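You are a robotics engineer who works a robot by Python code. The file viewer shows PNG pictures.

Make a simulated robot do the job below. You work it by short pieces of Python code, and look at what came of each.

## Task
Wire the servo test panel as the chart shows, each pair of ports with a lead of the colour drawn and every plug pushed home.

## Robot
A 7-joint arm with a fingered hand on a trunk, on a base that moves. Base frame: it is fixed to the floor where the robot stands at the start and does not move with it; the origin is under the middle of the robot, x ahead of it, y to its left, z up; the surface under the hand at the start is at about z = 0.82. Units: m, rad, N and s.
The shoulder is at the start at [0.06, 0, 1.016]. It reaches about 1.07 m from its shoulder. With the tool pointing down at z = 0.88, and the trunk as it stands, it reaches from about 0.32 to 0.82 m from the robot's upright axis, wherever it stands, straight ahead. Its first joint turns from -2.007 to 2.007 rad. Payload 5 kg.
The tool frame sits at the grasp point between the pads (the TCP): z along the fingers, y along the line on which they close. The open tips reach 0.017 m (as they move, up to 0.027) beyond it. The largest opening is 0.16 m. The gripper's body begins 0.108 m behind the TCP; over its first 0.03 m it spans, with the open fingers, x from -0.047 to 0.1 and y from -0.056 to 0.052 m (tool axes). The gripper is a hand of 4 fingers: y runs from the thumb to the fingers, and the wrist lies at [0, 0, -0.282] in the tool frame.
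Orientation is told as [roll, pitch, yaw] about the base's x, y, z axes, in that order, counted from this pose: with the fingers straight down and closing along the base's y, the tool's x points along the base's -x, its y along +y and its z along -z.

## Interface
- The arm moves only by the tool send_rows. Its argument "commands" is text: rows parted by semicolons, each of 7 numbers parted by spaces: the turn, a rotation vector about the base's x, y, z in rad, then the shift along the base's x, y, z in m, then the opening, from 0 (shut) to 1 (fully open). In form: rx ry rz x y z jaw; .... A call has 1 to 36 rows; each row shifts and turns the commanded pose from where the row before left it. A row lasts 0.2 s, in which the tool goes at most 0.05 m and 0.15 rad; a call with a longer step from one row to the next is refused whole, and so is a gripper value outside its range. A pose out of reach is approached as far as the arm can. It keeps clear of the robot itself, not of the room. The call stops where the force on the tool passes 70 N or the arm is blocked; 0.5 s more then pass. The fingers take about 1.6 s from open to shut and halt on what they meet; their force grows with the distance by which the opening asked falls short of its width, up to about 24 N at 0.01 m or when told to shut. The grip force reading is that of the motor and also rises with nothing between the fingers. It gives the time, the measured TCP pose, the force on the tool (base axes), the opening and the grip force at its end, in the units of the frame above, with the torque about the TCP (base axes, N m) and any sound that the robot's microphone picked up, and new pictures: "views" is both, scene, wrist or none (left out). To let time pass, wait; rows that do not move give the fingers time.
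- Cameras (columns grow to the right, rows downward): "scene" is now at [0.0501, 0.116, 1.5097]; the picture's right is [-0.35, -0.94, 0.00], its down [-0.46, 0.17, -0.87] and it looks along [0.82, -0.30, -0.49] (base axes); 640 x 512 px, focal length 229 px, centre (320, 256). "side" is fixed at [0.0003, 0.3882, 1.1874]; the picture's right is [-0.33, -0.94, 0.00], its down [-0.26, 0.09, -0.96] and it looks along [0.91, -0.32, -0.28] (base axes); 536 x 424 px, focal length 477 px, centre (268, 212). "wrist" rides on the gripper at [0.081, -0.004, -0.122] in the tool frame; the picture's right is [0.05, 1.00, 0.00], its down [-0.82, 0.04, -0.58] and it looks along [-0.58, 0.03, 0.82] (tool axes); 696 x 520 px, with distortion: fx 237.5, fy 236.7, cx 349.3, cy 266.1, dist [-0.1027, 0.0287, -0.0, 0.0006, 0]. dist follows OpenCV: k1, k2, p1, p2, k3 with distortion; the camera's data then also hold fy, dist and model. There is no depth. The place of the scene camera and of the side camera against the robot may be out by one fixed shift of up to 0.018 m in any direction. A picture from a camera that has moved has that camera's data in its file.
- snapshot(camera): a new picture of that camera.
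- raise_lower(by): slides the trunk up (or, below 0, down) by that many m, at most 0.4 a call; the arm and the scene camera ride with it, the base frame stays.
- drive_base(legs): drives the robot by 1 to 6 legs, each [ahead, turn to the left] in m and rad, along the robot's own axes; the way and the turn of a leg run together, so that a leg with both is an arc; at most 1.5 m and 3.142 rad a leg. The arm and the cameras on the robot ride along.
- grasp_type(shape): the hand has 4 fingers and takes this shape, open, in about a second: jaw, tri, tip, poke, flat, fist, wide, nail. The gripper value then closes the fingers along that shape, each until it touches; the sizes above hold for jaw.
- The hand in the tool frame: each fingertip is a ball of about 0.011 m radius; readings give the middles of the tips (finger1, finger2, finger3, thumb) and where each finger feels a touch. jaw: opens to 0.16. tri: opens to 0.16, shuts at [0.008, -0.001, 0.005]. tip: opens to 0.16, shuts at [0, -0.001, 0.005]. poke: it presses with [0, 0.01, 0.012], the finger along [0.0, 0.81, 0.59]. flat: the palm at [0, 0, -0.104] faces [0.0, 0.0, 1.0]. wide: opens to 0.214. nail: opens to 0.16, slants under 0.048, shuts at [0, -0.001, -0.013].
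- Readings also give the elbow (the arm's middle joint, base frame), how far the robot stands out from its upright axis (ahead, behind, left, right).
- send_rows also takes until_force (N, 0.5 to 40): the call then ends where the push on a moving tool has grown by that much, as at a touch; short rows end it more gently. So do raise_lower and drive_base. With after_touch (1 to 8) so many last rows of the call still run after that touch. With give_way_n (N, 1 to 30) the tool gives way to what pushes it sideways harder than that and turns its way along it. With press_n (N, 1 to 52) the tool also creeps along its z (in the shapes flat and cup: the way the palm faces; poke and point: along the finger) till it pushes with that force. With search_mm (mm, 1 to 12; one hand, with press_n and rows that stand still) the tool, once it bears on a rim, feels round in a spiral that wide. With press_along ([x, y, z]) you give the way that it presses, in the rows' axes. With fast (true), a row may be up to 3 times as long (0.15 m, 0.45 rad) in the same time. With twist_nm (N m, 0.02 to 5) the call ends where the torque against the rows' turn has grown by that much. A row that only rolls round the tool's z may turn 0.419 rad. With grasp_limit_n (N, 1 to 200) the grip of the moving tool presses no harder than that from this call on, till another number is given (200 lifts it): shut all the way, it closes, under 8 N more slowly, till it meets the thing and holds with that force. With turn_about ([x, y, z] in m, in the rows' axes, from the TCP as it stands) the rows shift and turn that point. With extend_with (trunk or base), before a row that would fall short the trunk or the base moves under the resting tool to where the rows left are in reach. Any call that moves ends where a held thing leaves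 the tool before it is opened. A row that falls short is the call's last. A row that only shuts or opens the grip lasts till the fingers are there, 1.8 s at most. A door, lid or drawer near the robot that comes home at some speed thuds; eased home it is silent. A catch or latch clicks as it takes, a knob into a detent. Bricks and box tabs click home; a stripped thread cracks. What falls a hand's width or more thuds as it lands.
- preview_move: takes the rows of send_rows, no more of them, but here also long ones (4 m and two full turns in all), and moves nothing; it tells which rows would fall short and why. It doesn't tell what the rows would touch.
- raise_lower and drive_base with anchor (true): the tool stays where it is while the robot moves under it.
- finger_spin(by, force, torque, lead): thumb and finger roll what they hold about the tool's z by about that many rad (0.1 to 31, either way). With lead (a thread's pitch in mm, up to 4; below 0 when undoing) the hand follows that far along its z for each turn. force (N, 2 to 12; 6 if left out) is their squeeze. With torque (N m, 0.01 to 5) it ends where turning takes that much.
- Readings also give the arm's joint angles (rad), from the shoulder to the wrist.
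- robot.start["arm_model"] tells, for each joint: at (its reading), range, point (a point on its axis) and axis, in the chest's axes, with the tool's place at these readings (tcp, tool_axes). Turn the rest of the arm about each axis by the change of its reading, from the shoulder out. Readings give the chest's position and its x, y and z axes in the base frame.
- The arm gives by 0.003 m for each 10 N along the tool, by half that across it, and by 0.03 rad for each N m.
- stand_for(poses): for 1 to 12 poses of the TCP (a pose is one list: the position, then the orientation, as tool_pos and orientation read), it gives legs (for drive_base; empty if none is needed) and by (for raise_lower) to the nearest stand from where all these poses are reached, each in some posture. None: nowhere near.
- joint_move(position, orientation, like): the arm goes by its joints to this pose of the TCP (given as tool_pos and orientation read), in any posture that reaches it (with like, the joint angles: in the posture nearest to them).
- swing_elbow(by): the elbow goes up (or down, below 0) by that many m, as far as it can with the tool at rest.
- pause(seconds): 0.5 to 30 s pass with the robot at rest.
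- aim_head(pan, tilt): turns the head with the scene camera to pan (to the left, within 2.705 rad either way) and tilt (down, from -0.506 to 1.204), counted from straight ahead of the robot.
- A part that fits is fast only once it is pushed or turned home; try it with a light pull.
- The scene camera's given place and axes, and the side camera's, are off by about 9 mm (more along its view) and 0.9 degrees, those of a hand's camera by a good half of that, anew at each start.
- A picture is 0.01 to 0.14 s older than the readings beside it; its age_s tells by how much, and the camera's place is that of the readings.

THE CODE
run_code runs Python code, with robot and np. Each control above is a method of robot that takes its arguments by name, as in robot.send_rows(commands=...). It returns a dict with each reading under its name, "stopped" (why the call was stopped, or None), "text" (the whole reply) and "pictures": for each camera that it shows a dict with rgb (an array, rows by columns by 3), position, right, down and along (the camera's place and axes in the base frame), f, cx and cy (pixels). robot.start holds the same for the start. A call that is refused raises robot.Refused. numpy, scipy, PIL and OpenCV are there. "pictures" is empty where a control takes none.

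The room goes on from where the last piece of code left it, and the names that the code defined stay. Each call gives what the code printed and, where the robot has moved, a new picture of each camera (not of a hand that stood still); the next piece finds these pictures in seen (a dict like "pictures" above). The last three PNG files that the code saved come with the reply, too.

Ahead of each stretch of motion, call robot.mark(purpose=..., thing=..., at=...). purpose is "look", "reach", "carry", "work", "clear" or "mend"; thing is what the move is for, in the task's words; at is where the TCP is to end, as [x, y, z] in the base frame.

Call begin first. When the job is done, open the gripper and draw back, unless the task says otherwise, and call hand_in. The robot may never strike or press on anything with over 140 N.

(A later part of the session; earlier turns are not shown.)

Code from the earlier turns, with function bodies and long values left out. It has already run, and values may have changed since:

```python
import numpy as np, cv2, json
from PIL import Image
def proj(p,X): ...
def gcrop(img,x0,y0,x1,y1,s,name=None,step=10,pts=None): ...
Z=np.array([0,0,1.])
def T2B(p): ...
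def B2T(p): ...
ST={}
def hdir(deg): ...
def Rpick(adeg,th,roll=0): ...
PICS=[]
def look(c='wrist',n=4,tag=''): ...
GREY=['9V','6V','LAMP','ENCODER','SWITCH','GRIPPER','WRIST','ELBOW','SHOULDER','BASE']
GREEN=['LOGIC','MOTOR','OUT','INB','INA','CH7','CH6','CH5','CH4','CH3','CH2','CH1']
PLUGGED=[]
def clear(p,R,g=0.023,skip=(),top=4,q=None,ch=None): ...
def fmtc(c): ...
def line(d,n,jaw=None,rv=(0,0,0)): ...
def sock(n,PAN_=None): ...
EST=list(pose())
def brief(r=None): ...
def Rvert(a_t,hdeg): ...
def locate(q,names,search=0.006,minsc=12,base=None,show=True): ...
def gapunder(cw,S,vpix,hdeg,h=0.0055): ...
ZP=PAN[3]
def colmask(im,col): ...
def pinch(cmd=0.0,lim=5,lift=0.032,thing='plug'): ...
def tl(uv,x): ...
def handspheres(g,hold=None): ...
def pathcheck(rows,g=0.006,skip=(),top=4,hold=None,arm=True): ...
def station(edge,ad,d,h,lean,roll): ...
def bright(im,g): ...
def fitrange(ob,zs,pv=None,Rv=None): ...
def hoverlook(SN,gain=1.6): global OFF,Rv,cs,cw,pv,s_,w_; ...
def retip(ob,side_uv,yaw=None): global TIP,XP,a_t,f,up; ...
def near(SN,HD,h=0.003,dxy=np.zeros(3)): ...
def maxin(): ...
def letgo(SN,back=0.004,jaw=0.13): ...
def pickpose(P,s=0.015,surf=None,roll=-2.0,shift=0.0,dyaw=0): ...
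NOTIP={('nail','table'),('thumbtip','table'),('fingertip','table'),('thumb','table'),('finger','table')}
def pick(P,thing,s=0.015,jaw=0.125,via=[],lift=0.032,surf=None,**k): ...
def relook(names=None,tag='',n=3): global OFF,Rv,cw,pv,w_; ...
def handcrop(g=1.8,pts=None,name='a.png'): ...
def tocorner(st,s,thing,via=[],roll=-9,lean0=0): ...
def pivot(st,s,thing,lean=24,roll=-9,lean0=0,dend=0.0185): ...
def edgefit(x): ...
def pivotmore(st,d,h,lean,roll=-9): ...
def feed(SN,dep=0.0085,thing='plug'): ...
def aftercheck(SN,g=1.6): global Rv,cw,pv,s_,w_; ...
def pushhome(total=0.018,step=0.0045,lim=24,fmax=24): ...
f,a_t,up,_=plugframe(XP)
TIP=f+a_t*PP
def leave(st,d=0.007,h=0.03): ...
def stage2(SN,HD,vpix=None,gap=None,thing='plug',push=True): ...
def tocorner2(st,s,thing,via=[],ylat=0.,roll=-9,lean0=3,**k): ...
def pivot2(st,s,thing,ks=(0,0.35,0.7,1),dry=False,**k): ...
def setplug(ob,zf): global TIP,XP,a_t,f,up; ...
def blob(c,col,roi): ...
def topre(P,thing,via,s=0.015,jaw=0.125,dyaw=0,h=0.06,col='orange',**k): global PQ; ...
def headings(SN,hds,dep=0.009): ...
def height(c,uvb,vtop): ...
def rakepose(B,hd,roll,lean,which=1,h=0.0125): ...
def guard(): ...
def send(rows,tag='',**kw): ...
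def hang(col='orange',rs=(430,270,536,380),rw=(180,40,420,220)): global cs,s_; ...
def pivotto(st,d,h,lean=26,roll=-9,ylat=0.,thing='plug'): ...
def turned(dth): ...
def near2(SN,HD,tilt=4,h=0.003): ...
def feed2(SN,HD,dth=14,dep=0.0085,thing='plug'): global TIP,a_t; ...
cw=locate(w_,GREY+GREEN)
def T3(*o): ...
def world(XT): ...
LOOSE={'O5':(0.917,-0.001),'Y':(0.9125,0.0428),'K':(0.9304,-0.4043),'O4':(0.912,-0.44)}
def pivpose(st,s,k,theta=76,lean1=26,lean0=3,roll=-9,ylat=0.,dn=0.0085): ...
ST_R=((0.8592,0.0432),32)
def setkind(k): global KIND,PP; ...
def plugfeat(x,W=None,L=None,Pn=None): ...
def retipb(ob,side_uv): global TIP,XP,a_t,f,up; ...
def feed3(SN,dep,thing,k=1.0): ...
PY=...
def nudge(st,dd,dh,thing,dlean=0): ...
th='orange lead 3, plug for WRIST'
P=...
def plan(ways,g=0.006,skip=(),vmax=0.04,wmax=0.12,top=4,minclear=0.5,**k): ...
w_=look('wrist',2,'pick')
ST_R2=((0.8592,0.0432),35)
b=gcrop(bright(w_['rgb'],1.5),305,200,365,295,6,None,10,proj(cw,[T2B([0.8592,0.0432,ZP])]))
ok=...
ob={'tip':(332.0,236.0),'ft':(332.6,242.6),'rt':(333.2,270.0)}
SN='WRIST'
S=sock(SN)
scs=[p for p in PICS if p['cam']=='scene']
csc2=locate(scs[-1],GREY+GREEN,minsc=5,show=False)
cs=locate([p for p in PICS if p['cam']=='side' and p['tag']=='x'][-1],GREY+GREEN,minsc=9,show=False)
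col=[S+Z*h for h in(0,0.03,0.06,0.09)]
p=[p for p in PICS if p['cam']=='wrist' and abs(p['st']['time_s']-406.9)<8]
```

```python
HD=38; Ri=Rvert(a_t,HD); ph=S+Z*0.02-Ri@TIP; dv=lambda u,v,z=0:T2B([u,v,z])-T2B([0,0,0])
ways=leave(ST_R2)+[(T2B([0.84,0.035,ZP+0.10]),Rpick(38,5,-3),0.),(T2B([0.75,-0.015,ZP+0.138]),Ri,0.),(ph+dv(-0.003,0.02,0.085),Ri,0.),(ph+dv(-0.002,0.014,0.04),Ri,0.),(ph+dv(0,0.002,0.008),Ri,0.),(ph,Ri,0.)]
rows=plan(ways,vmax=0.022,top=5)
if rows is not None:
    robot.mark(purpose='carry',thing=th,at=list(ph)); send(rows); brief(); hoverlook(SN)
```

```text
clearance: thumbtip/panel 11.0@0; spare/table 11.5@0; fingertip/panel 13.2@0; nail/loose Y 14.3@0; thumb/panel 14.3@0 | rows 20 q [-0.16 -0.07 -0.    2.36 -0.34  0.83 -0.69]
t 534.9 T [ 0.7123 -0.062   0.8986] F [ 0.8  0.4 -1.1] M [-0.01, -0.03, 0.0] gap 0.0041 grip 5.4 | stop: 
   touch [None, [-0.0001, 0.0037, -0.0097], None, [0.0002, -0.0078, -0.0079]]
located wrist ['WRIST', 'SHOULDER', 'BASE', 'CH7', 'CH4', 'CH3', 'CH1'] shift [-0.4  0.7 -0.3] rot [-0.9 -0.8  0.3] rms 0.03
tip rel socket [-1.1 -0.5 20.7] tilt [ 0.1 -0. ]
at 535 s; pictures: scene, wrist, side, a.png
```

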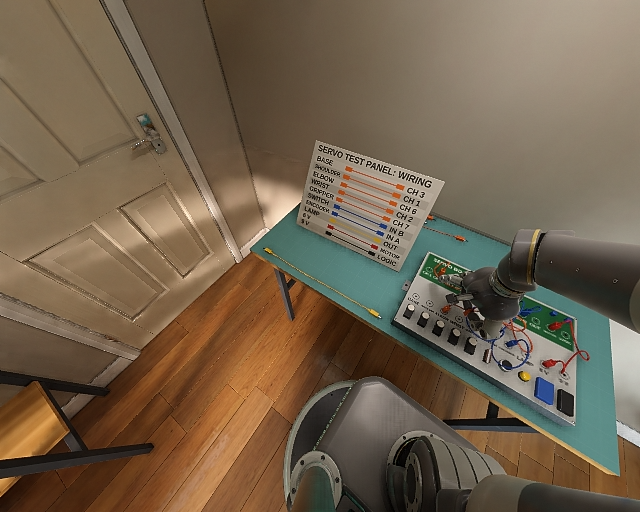

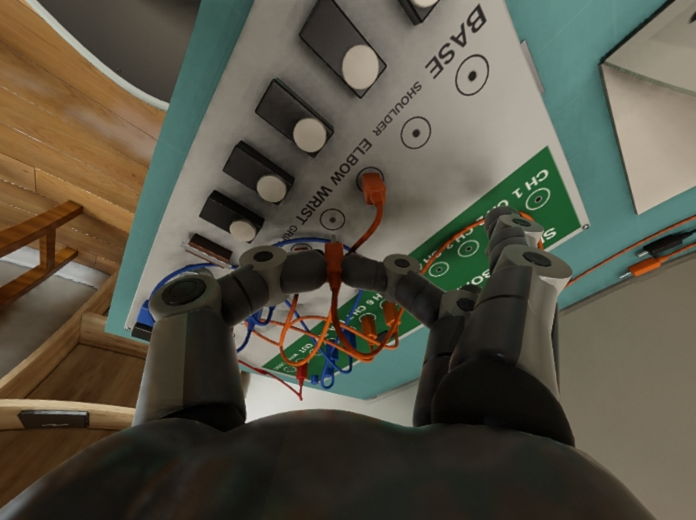

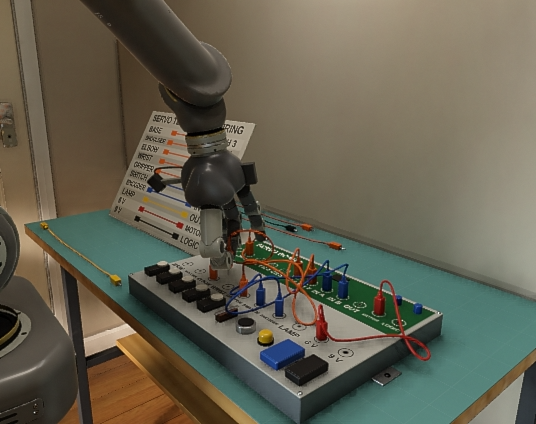

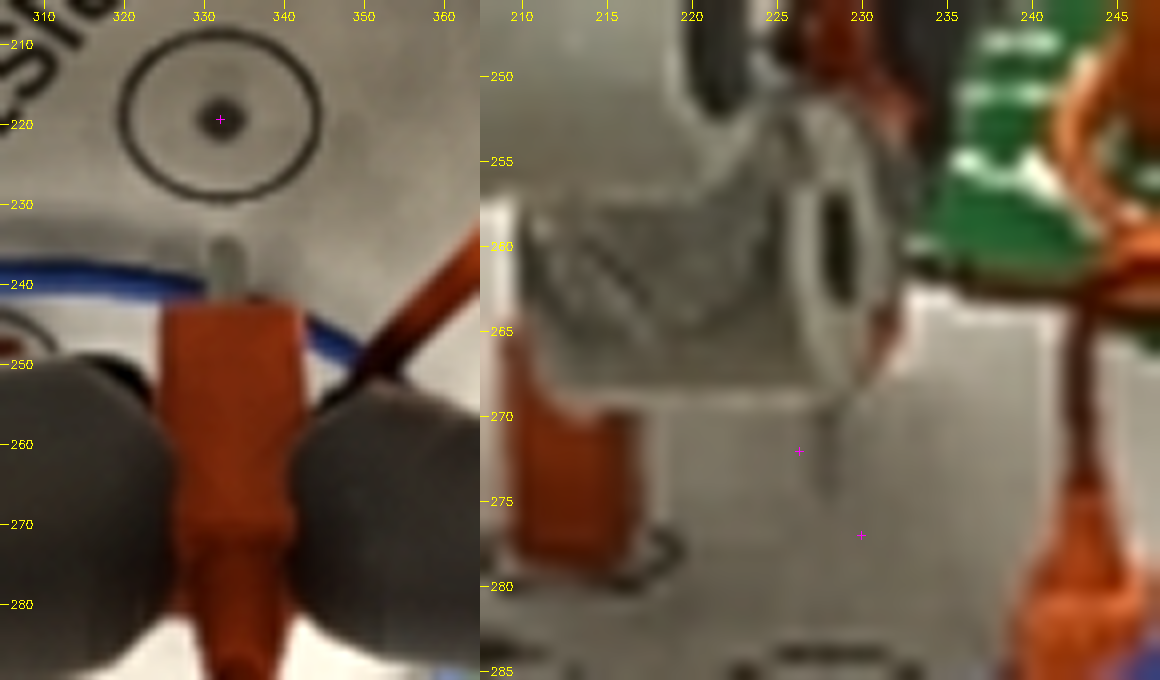

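```python
ob={'tip':(332.8,234.0),'ft':(333.5,242.3),'rt':(333.7,271.0)}
retip(ob,(227.9,275.1)); print(a_t)
near(SN,HD); hoverlook(SN); print(maxin())
```

```text
tip in tool [ 4.9 -4.  23. ] [array([0.2, 0.4]), array([-0.1,  0.1])]
front [ 1.5 -2.9  8.1] theta 77.8 yaw -4.0 tip [ 4.7 -4.  23. ] pinch s 20.9 up 3.0 sd [0.2 0.1 0.1 0.7 0.4] res [ 0.6 -1.2 -0.8  2.1  0.2 -0.9 -0.  -0.8]
[ 0.2115 -0.07    0.9749]
t 536.7 T [ 0.7139 -0.0609  0.8817] F [-0.9  0.4  0.8] M [0.0, -0.04, 0.0] gap 0.0041 grip 5.5 | stop: 
   touch [None, [0.0, 0.005, -0.0105], None, [0.0004, -0.0079, -0.0079]]
located wrist ['WRIST', 'SHOULDER', 'BASE', 'CH6', 'CH4', 'CH3', 'CH1'] shift [-0.5  0.6 -0.5] rot [-0.8  0.3 -0. ] rms 0.06
tip rel socket [ 0.1 -0.5  2. ] tilt [-0.1 -0.2]
0.011459104854535098
at 537 s; pictures: scene, wrist, side, a.png
```

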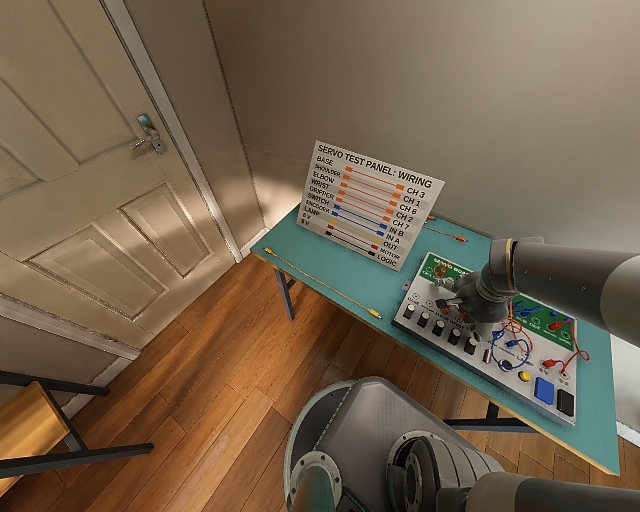

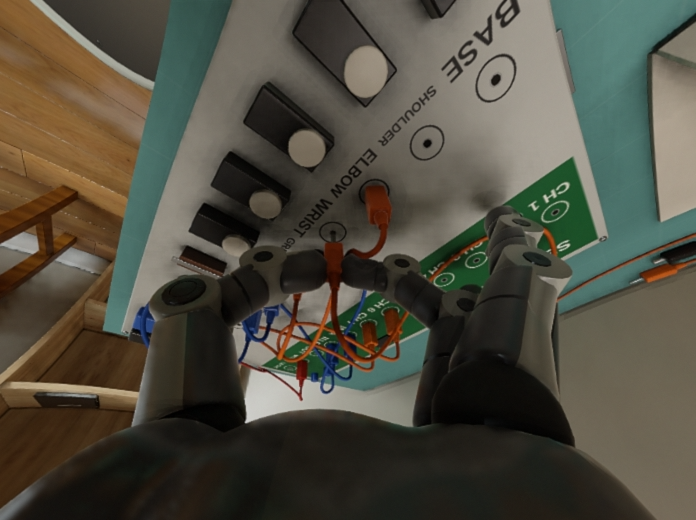

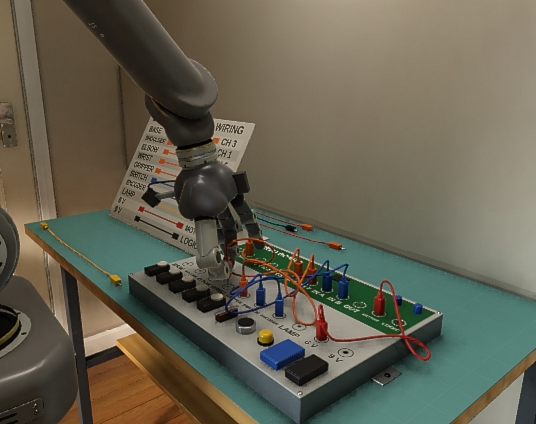

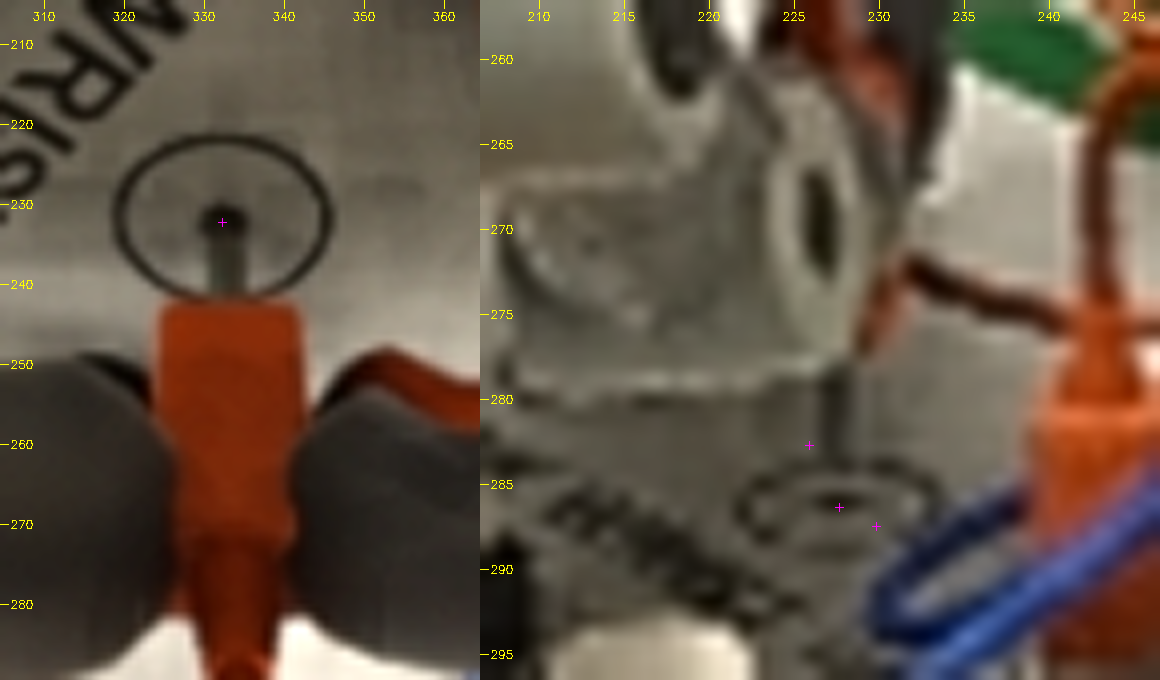

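```python
ok=feed2(SN,HD,6,0.009,'orange plug'); aftercheck(SN,1.8)
```

```text
t 538.2 T [ 0.714 -0.06   0.876] F [-0.1 -1.3  1.1] M [0.05, 0.0, -0.03] gap 0.0041 grip 5.0 | stop: 
   touch [None, [0.0, 0.0036, -0.0085], None, [-0.0001, -0.0072, -0.0094]]
t 539.7 T [ 0.7152 -0.0585  0.8709] F [-0.1 -2.   2.9] M [0.04, 0.03, -0.01] gap 0.0046 grip 4.9 | stop: 
   touch [None, [0.0003, 0.0036, -0.0067], None, [-0.0001, -0.0087, -0.0086]]
tip rel socket [ 0.5  0.7 -8.7]
at 540 s; pictures: scene, wrist, side, a.png
```

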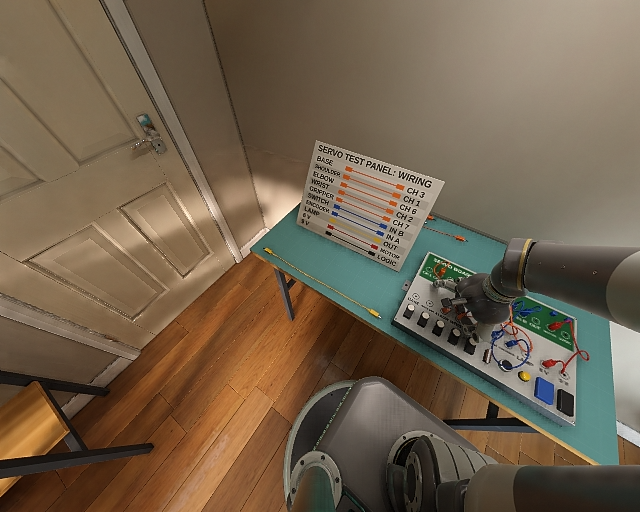

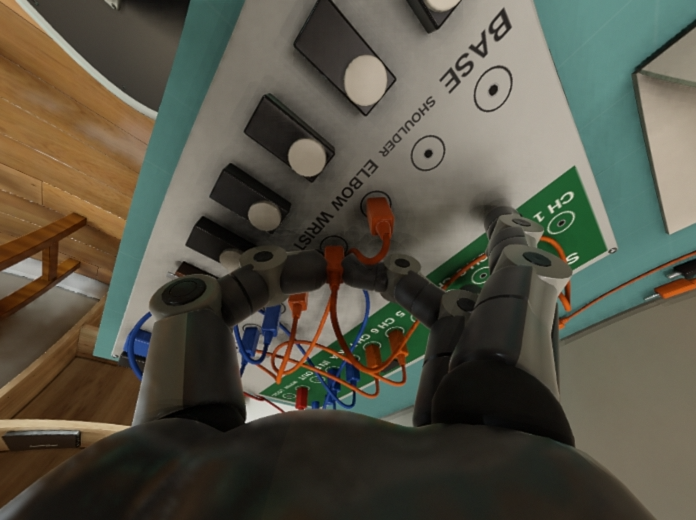

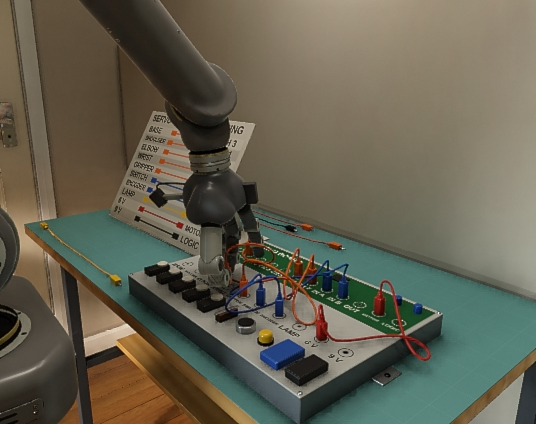

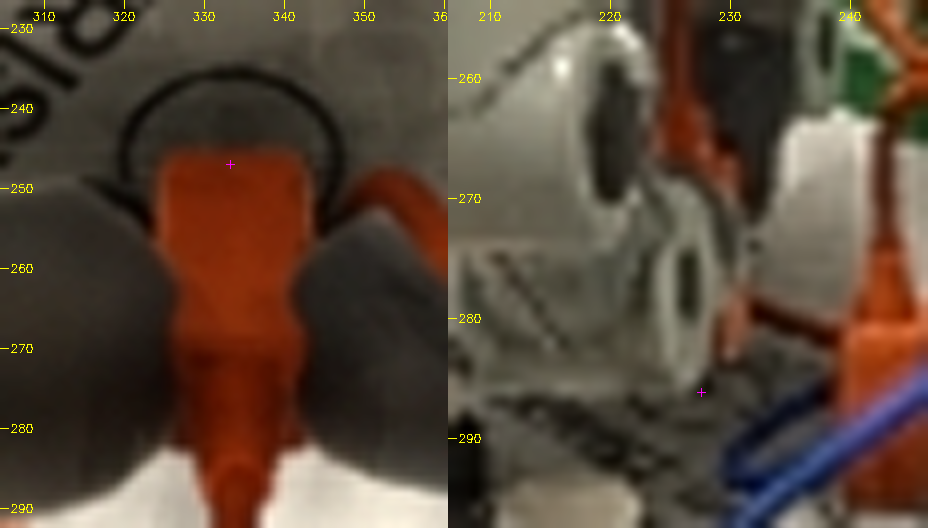

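```python
stage2(SN,HD,245.2,thing='orange plug',push=False); aftercheck(SN,1.8)
```

```text
gap 5.5
clearance: thumb/parts 4.0@0; finger/plug ELBOW 9.6@0; fingertip/plug ELBOW 11.7@0 | rows 5 q [-0.34  0.04 -0.25  2.26 -0.25  0.98 -0.89]
t 547.6 T [ 0.7127 -0.0601  0.8889] F [ 1.1 -1.3  1.5] M [-0.02, -0.01, -0.03] gap 0.0044 grip 4.7 | stop: 
   mean force [0.95, -0.36, 1.51]
   touch [None, None, None, [0.0017, -0.0061, -0.0078]]
tip rel socket [-1.4  2.9 10.1]
at 548 s; pictures: scene, wrist, side, a.png
```

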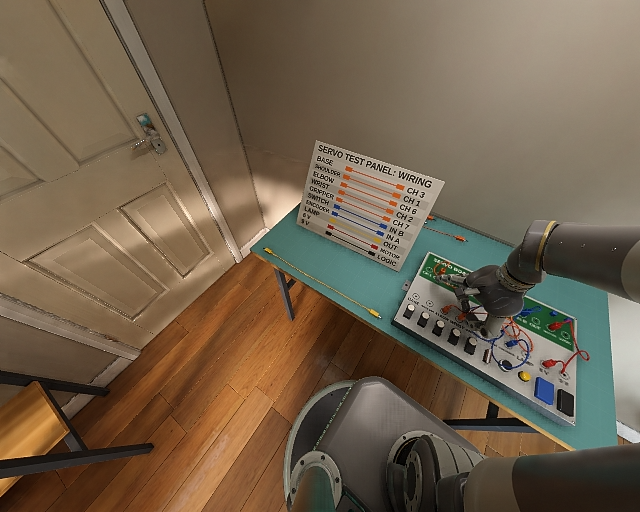

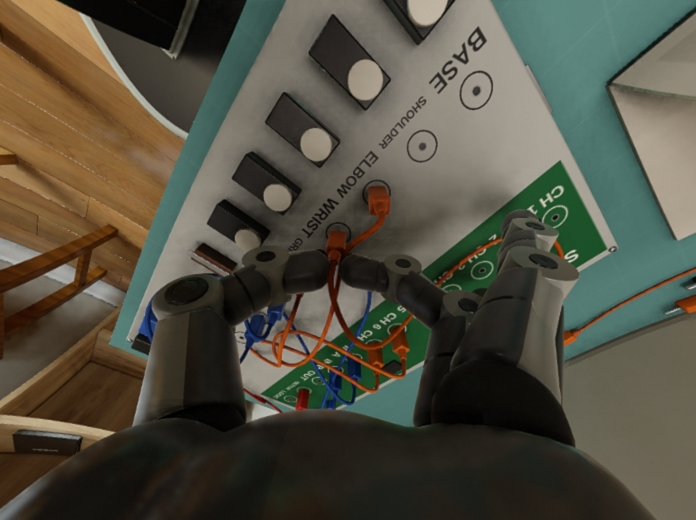

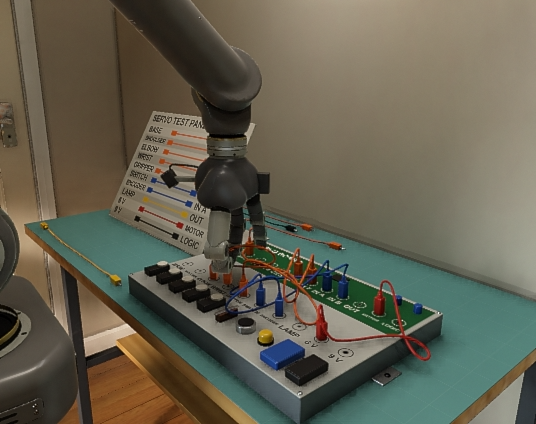

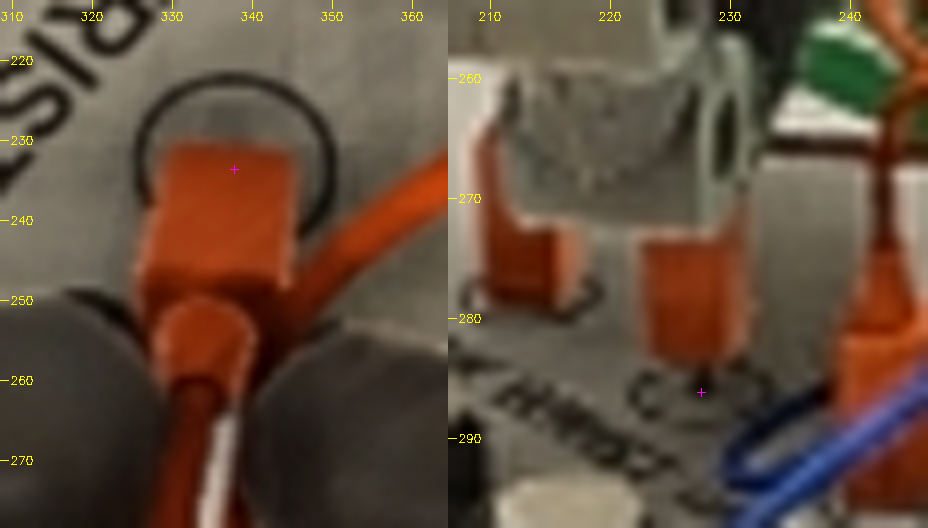

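```python
robot.mark(purpose='work',thing='orange plug home in WRIST',at=list(EST[0]-Z*0.01))
r=send(line(hdir(HD)*0.0008+EST[1][:,1]*0.0008-Z*0.003,2,0.0),until_force=10); brief()
print(pushhome(lim=16)); aftercheck(SN,1.8)
```

```text
t 548.4 T [ 0.713  -0.0599  0.8868] F [-0.4 -1.6  6.5] M [0.01, -0.02, 0.01] gap 0.0048 grip 4.6 | stop: 
   touch [None, None, None, [0.0031, -0.0061, -0.01]]
  F [-2.2 -0.3 11.5] z 0.8838  
  F [0.  0.  8.9] z 0.8789 snap 
** tool is 5.5 mm from its aim
  F [-2.9  0.7 14.9] z 0.8785
True
tip rel socket [-0.2  1.3 -0. ]
at 551 s; pictures: scene, wrist, side, a.png
```

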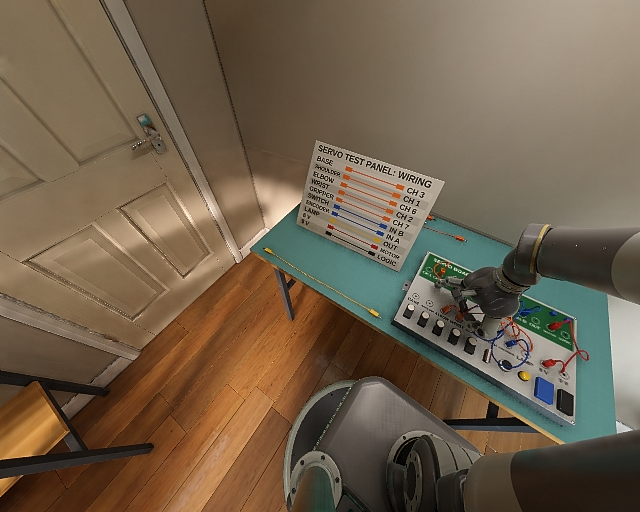

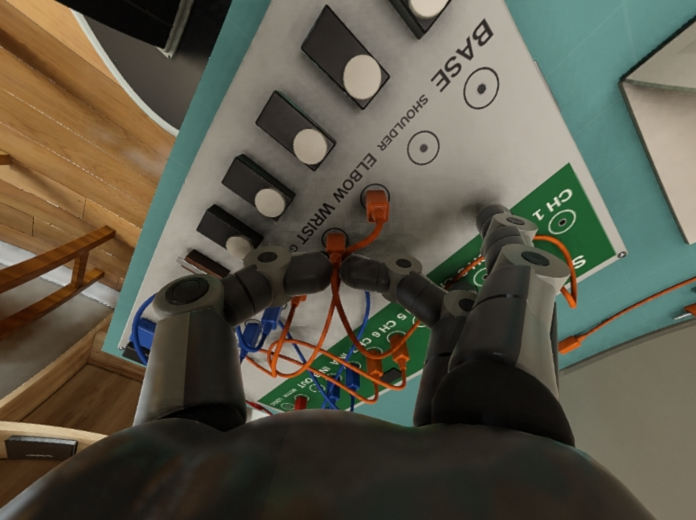

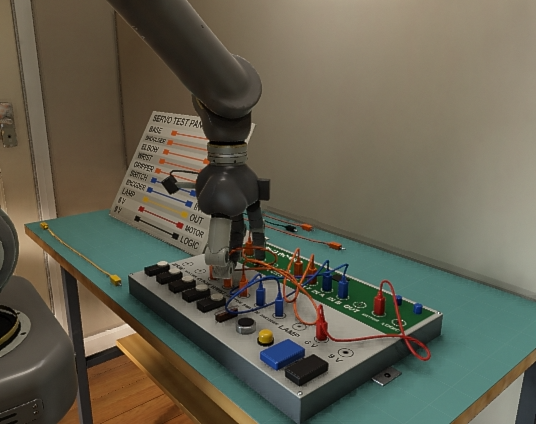

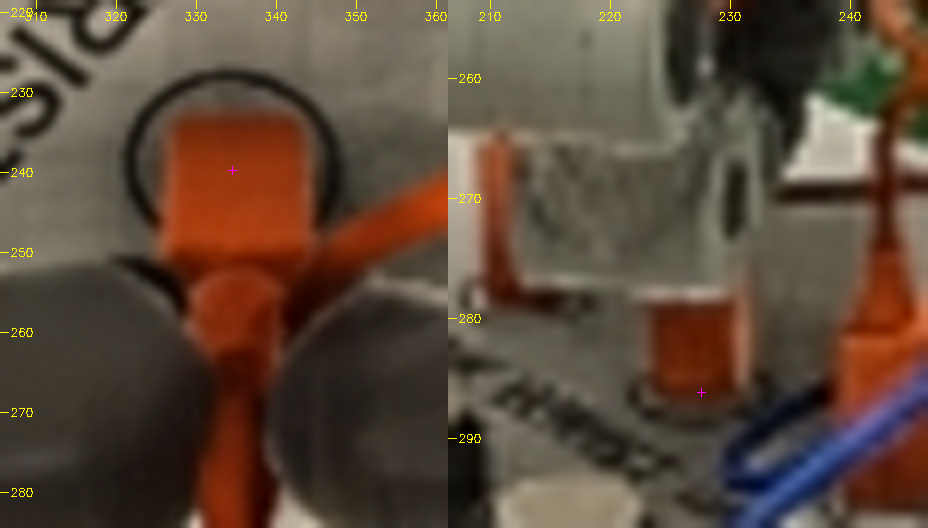

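```python
print('gap',gapunder(cw,S,233.0,HD)); PLUGGED.append('WRIST')
letgo(SN,jaw=0.15); p,R=EST
rows=plan([(p+Z*0.03,R,0.15),(p+Z*0.085+dv(0.008,0.012),R,0.15)],g=0.024,vmax=0.02,top=3)
if rows is not None: send(rows); brief()
```

```text
gap 0.13353212159057956
clearance: thumbtip/plug WRIST 4.1@0; fingertip/plug WRIST 6.5@0; nail/plug WRIST 7.7@0 | rows 7 q [-0.36 -0.1  -0.22  2.19 -0.37  1.23 -0.91]
t 554.7 T [ 0.7229 -0.0478  0.9612] F [ 0.2 -0.4  0.6] M [0.0, 0.0, -0.01] gap 0.0247 grip 0.1 | stop:
at 555 s; pictures: scene, wrist, side
```

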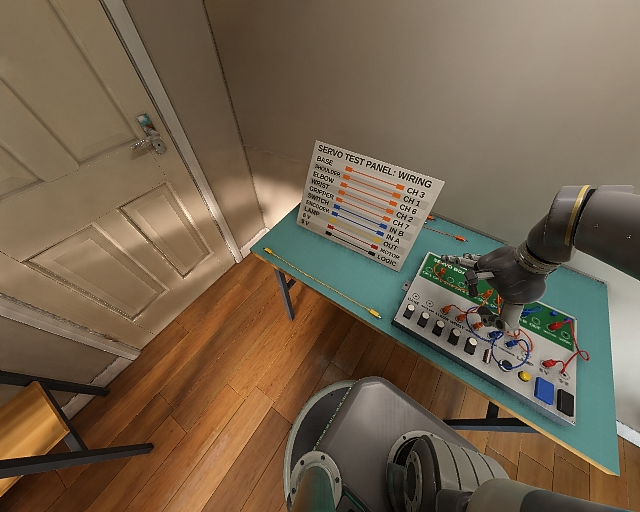

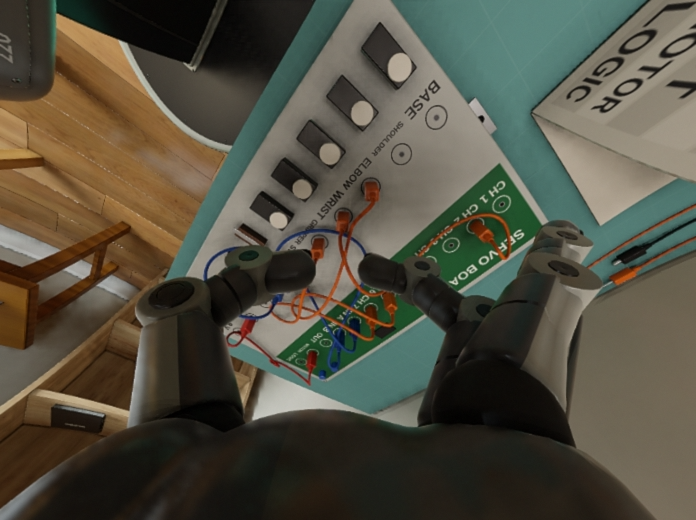

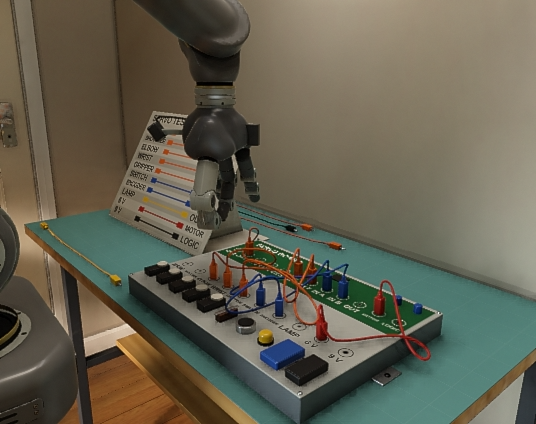

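```python
import inspect, types
sc=look('scene',4,'ctx'); s_=look('side',4,'ctx'); w_=look('wrist',3,'ctx')
Image.fromarray(cv2.resize(bright(s_['rgb'],1.3),None,fx=2,fy=2,interpolation=cv2.INTER_CUBIC)).save('a.png')
Image.fromarray(cv2.resize(bright(w_['rgb'],1.4),None,fx=1.6,fy=1.6,interpolation=cv2.INTER_CUBIC)).save('b.png')
Image.fromarray(cv2.resize(bright(sc['rgb'],1.3),None,fx=1.8,fy=1.8,interpolation=cv2.INTER_CUBIC)).save('c.png')
brief()
```

```text
t 554.7 T [ 0.7229 -0.0478  0.9612] F [ 0.2 -0.4  0.6] M [0.0, 0.0, -0.01] gap 0.0247 grip 0.1 | stop:
at 555 s; pictures: a.png, b.png, c.png
```

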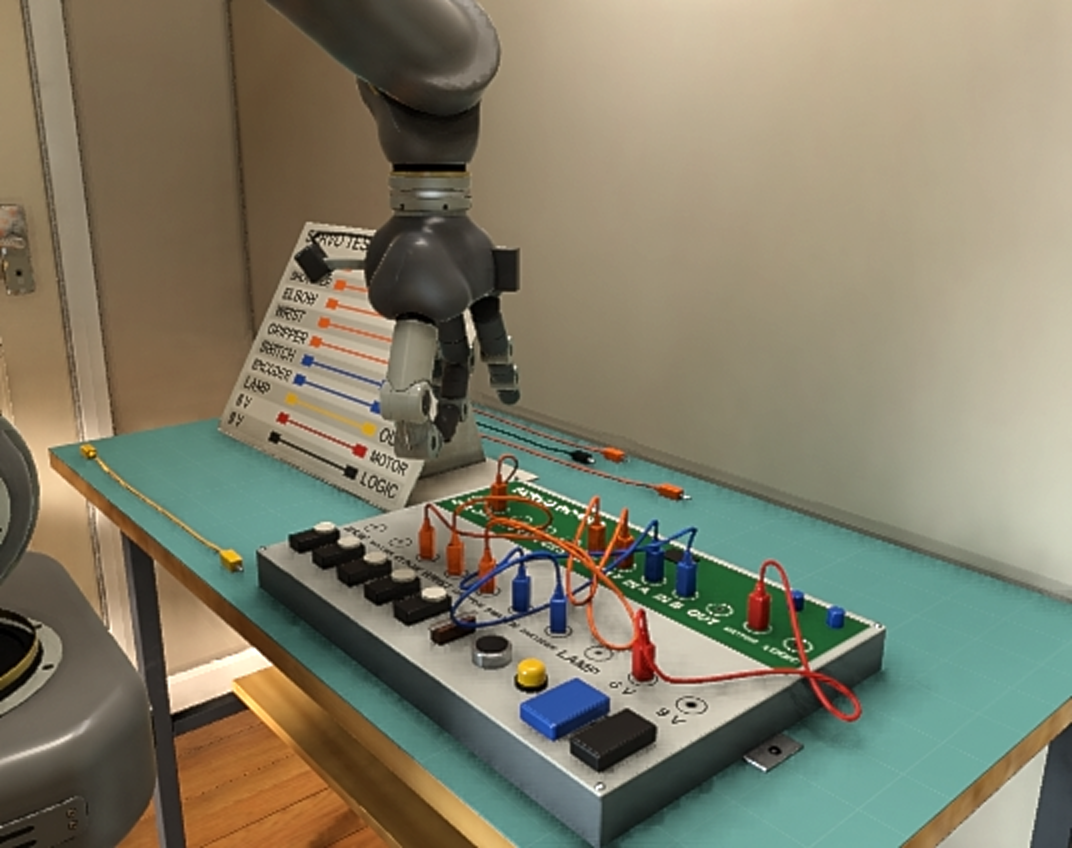

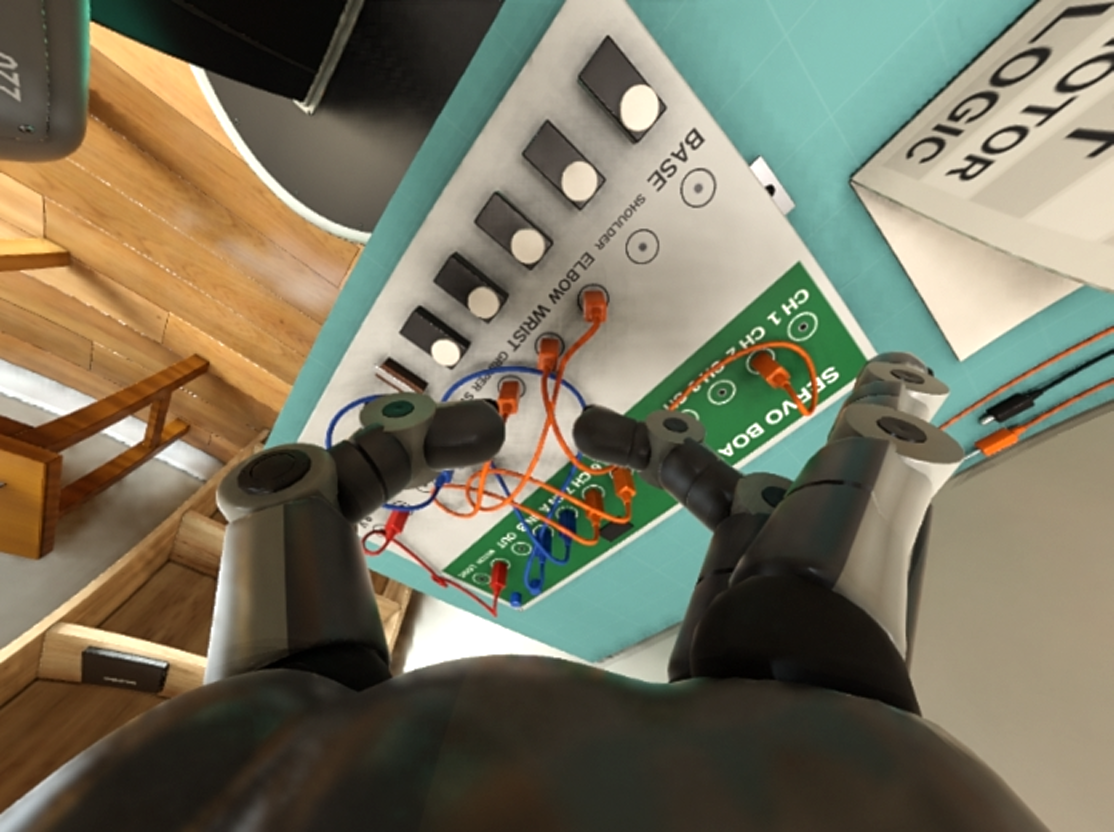

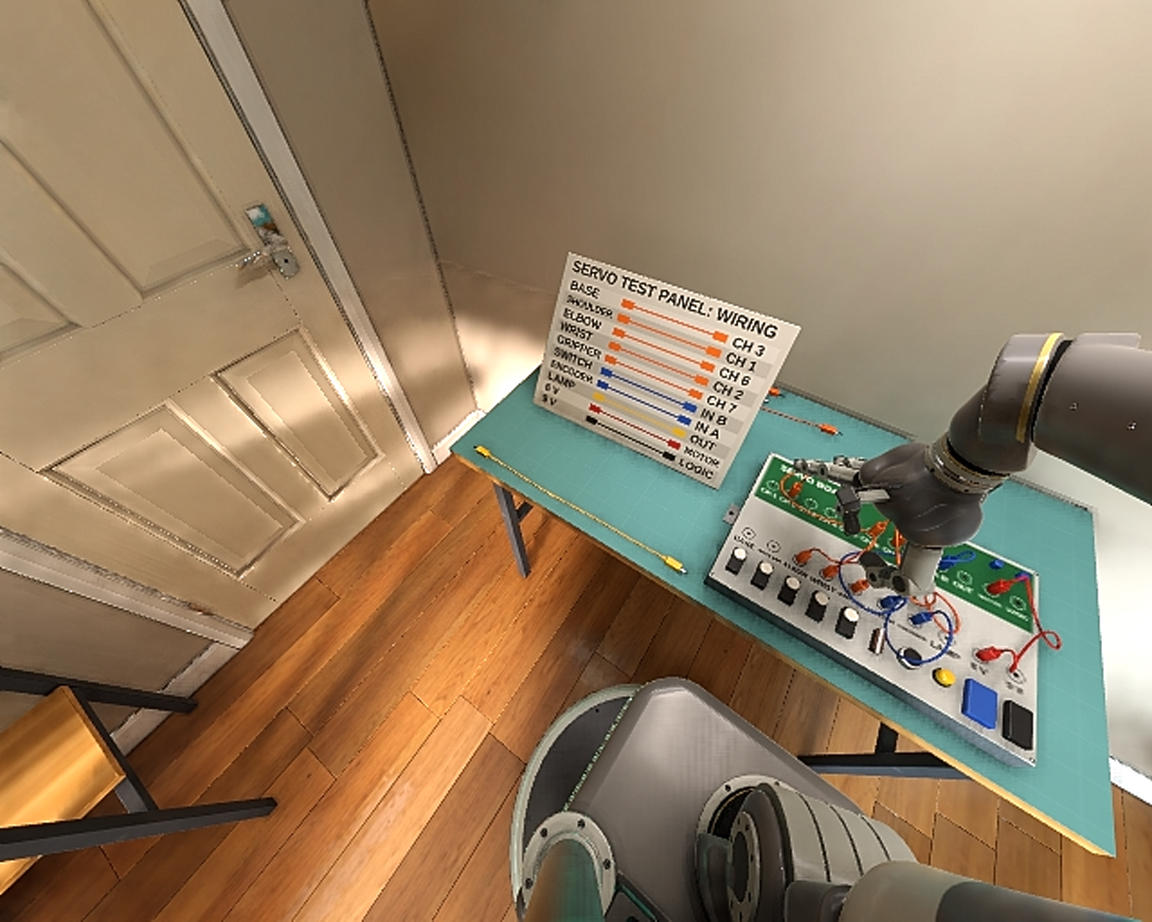

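```python
print(np.array(ST['joint angles']).round(2), ST['elbow'], [j['range'] for j in robot.start['arm_model']['joints']] if 'joints' in robot.start['arm_model'] else robot.start['arm_model'].keys())
LOOSE.pop('Y',None)
via=[(T2B([0.80,-0.005,0.975]),Rpick(85,0,0)),(T2B([0.89,0.035,0.95]),Rpick(140,0,-1))]
pg,Rg=pickpose(PY,0.0155); print(fmtc(clear(pg,Rg,0.02,NOTIP,top=4)))
ways=[(a,b,0.125) for a,b in via]+[(pg+Z*0.06-hdir(PY[2])*0.012,Rg,0.125)]
rows=plan(ways,g=0.02)
```

```text
[-0.35 -0.1  -0.22  2.19 -0.37  1.23 -0.91] [0.5286, 0.5411, 1.4075] dict_keys(['at', 'range', 'point', 'axis', 'slides', 'tcp', 'tool_axes'])
spare/chest 20.5; thumb/panel 35.9; thumbtip/panel 43.8; thumb/parts 46.8
clearance: spare/chest 24.0@21; nail/table 59.9@21; thumbtip/table 61.4@21; thumb/table 62.1@21 | rows 22 q [-0.8   0.02 -0.05  2.3  -0.23  0.98 -2.65]
at 555 s; pictures: scene, wrist, side
```

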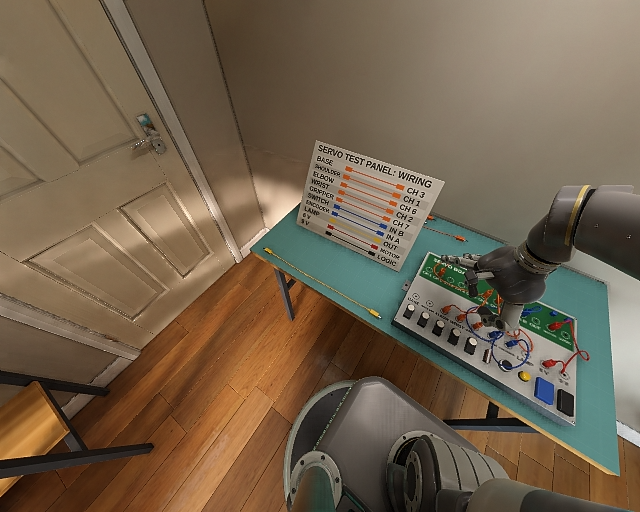

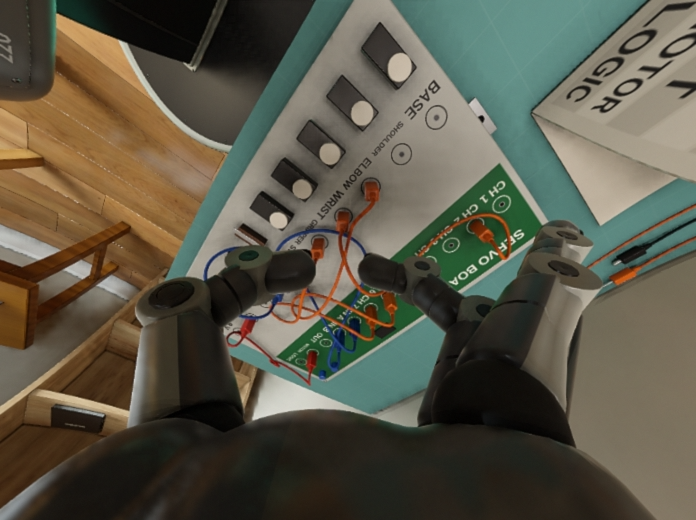

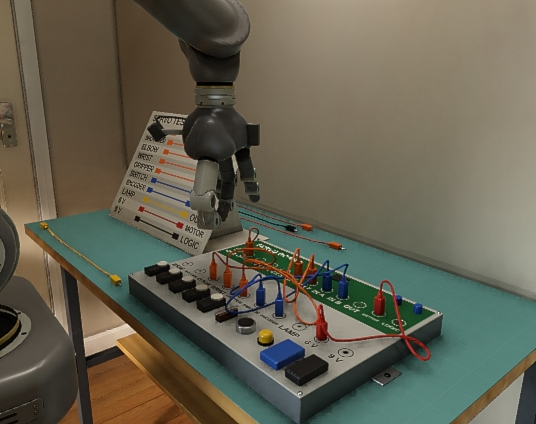

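```python
print(np.round(robot.start['arm_model']['range'],2))
PYa=topre(PY,'yellow lead, near plug',via,s=0.0155,jaw=0.125,h=0.06,col='yellow')
```

```text
[[-1.95  1.95]
 [-0.31  2.71]
 [-2.57  2.57]
 [ 0.03  2.57]
 [-2.86  2.86]
 [-2.86  2.86]
 [-3.    3.  ]]
at grip: spare/chest 20.5; thumb/panel 35.9; thumbtip/panel 43.8
clearance: spare/chest 24.0@21; nail/table 59.9@21; thumbtip/table 61.4@21; thumb/table 62.1@21 | rows 22 q [-0.8   0.02 -0.05  2.3  -0.23  0.98 -2.65]
t 559.5 T [0.9278 0.0452 0.8812] F [-0.5  0.3 -0.5] M [0.01, -0.05, -0.02] gap 0.0197 grip 0.0 | stop: 
OFF [ 3.9  0.1 -0.4]
yellow plug at [0.9134 0.0438] dir 177.2 fit 0.99
at 559 s; pictures: scene, wrist, side, a.png
```

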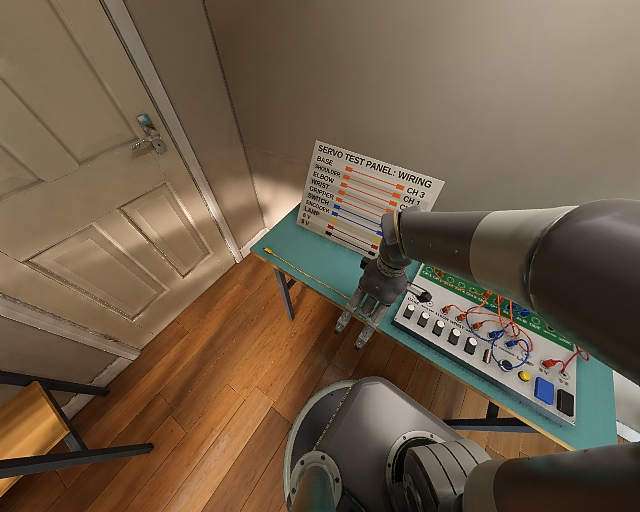

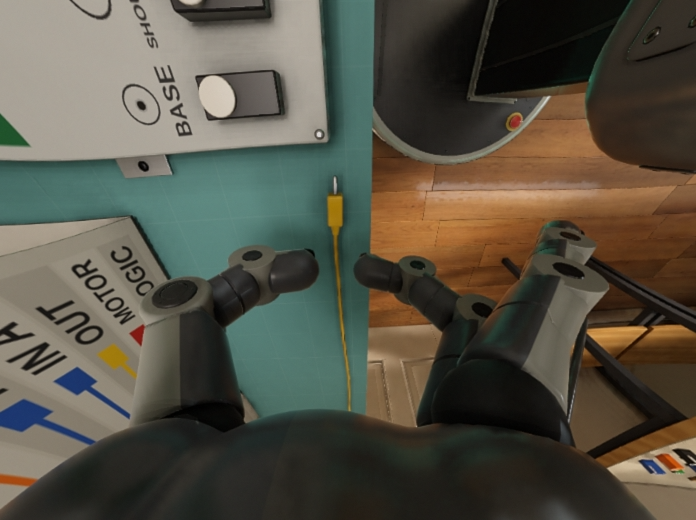

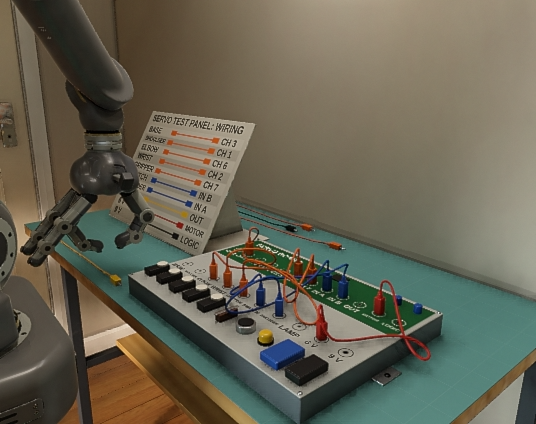

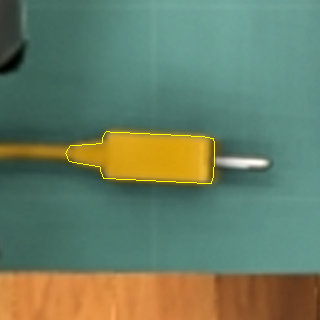

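```python
ok=pick(PYa,'yellow lead, near plug',s=0.0155,jaw=0.125,lift=0.045); print(ok)
relook(tag='ypick'); handcrop()
```

```text
at grip: spare/chest 21.6; thumb/panel 37.8; thumbtip/panel 44.4
clearance: spare/chest 21.6@0; thumb/panel 42.5@1; thumbtip/panel 48.4@1; nail/panel 52.5@0 | rows 2 q [-0.76  0.12 -0.03  2.37 -0.16  0.79 -2.65]
t 562.0 T [0.9208 0.0461 0.8194] F [-0.3  0.1  1.9] M [-0.07, -0.01, 0.03] gap 0.0197 grip 0.1 | stop: stopped in row 6: the force on the tool changed by as much as was aske
   touch [None, None, None, [-0.0003, -0.0229, -0.0019]]
over surface -1.8
t 565.1 T [0.9214 0.0447 0.8632] F [ 0.1 -1.4 -0.6] M [-0.02, -0.01, -0.03] gap 0.0081 grip 5.4 | stop: 
   touch [None, [-0.0003, 0.0047, -0.0121], None, [0.0005, -0.0075, -0.0141]]
True
OFF [3.2 0.9 0.7]
at 565 s; pictures: scene, wrist, side, a.png
```

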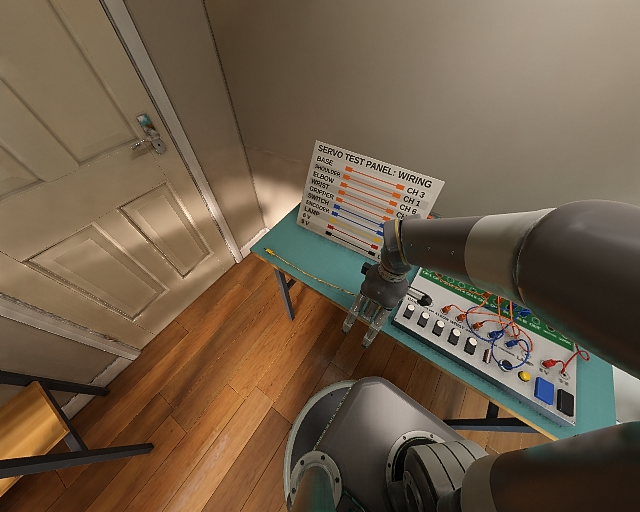

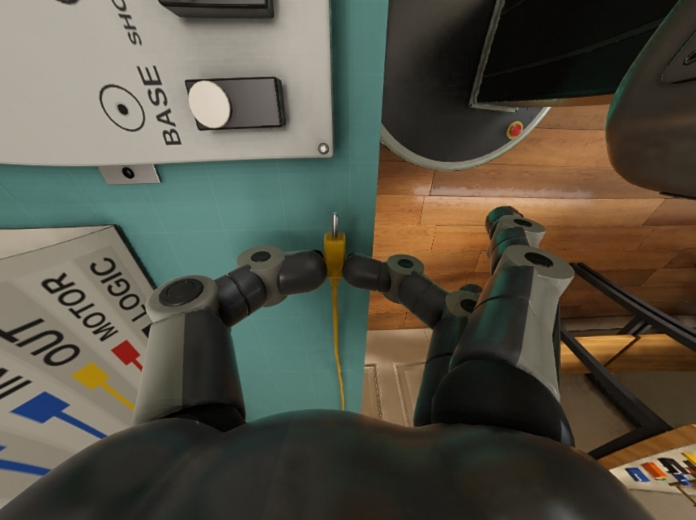

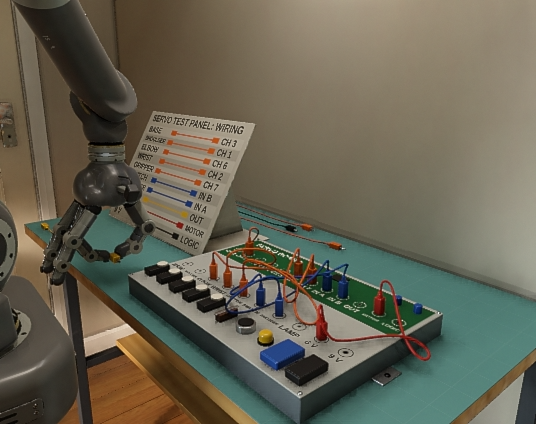

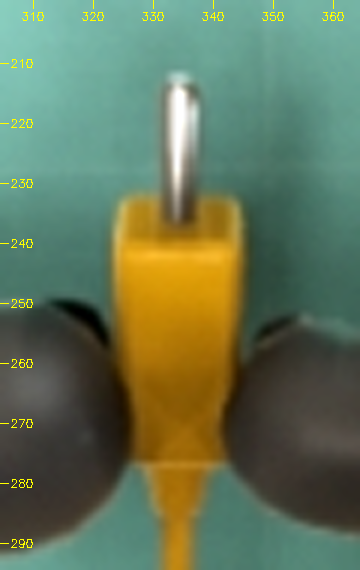

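```python
ob={'tip':(334.5,212),'ft':(334.5,240.5),'rt':(334.3,276.5)}
fitrange(ob,[-0.009,-0.008,-0.007,-0.006,-0.005,-0.004])
for st in (ST_R,ST_R2):
    for k_ in (0,0.35,0.7,1):
        p_,R_=pivpose(st,0.0185,k_,theta=85); print(st[1],k_,B2T(p_).round(4),fmtc(clear(p_,R_,0.006,top=4)))
```

```text
zf -9 theta 46.1 yaw -2.9 s 15.4 up -10.3 res 3.41
zf -8 theta 44.1 yaw -2.9 s 16.2 up -8.7 res 3.30
zf -7 theta 41.5 yaw -2.8 s 16.9 up -7.0 res 3.19
zf -6 theta 1.4 yaw -1.4 s 18.0 up 6.6 res 0.60
zf -5 theta 2.4 yaw -1.4 s 17.6 up 7.3 res 0.49
zf -4 theta 3.5 yaw -1.5 s 17.3 up 8.0 res 0.38
32 0 [0.8748 0.0481 0.8523] nail/panel 8.4; thumbtip/panel 9.7; fingertip/panel 11.8; thumb/panel 13.9
32 0.35 [0.878  0.0506 0.8473] thumbtip/panel 10.2; fingertip/panel 11.8; nail/panel 12.1; thumb/panel 14.0
32 0.7 [0.8793 0.0519 0.8421] spare/table 10.2; thumbtip/panel 10.5; fingertip/panel 11.1; finger/panel 13.0
32 1 [0.8788 0.052  0.8382] spare/table 5.8; spare/parts 7.8; fingertip/panel 9.3; thumbtip/panel 9.5
35 0 [0.8746 0.0487 0.8523] nail/panel 8.3; thumbtip/panel 9.6; fingertip/panel 12.1; thumb/panel 13.7
35 0.35 [0.8776 0.0514 0.8473] thumbtip/panel 10.1; fingertip/panel 12.0; nail/panel 12.0; thumb/panel 13.9
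35 0.7 [0.8788 0.0528 0.8421] spare/table 10.2; thumbtip/panel 10.3; fingertip/panel 11.2; finger/panel 13.4
35 1 [0.8784 0.0529 0.8382] spare/table 5.8; thumbtip/panel 9.4; fingertip/panel 9.5; spare/parts 10.2
at 565 s; pictures: none, as the robot has not moved
```

```python
TH_='yellow lead, first plug'
OFF=T2B([0.001,0.0005,0])
via=[(T2B([0.915,0.043,0.885]),Rpick(140,0,-1),0.),(T2B([0.895,0.045,0.895]),Rpick(80,1,-2),0.)]
ok=tocorner2(ST_R2,0.018,TH_,via=via); print(ok)
handcrop(pts=proj(cw,[T2B([0.8592,0.0432,ZP])]))
```

```text
clearance: nail/panel 10.2@27; thumbtip/panel 15.6@27; fingertip/panel 17.0@27; thumb/panel 19.4@27 | rows 28 q [-0.6  -0.09 -0.01  2.48 -0.12  0.8  -0.35]
t 571.1 T [0.8732 0.0496 0.8615] F [-0.2 -0.3  0. ] M [0.01, 0.02, 0.05] gap 0.0082 grip 4.5 | stop: 
   touch [None, [-0.0002, 0.0055, -0.0117], None, [-0.0011, -0.0072, -0.0138]]
OFF [ 0.8 -1.1  1. ]
True
at 571 s; pictures: scene, wrist, side, a.png
```

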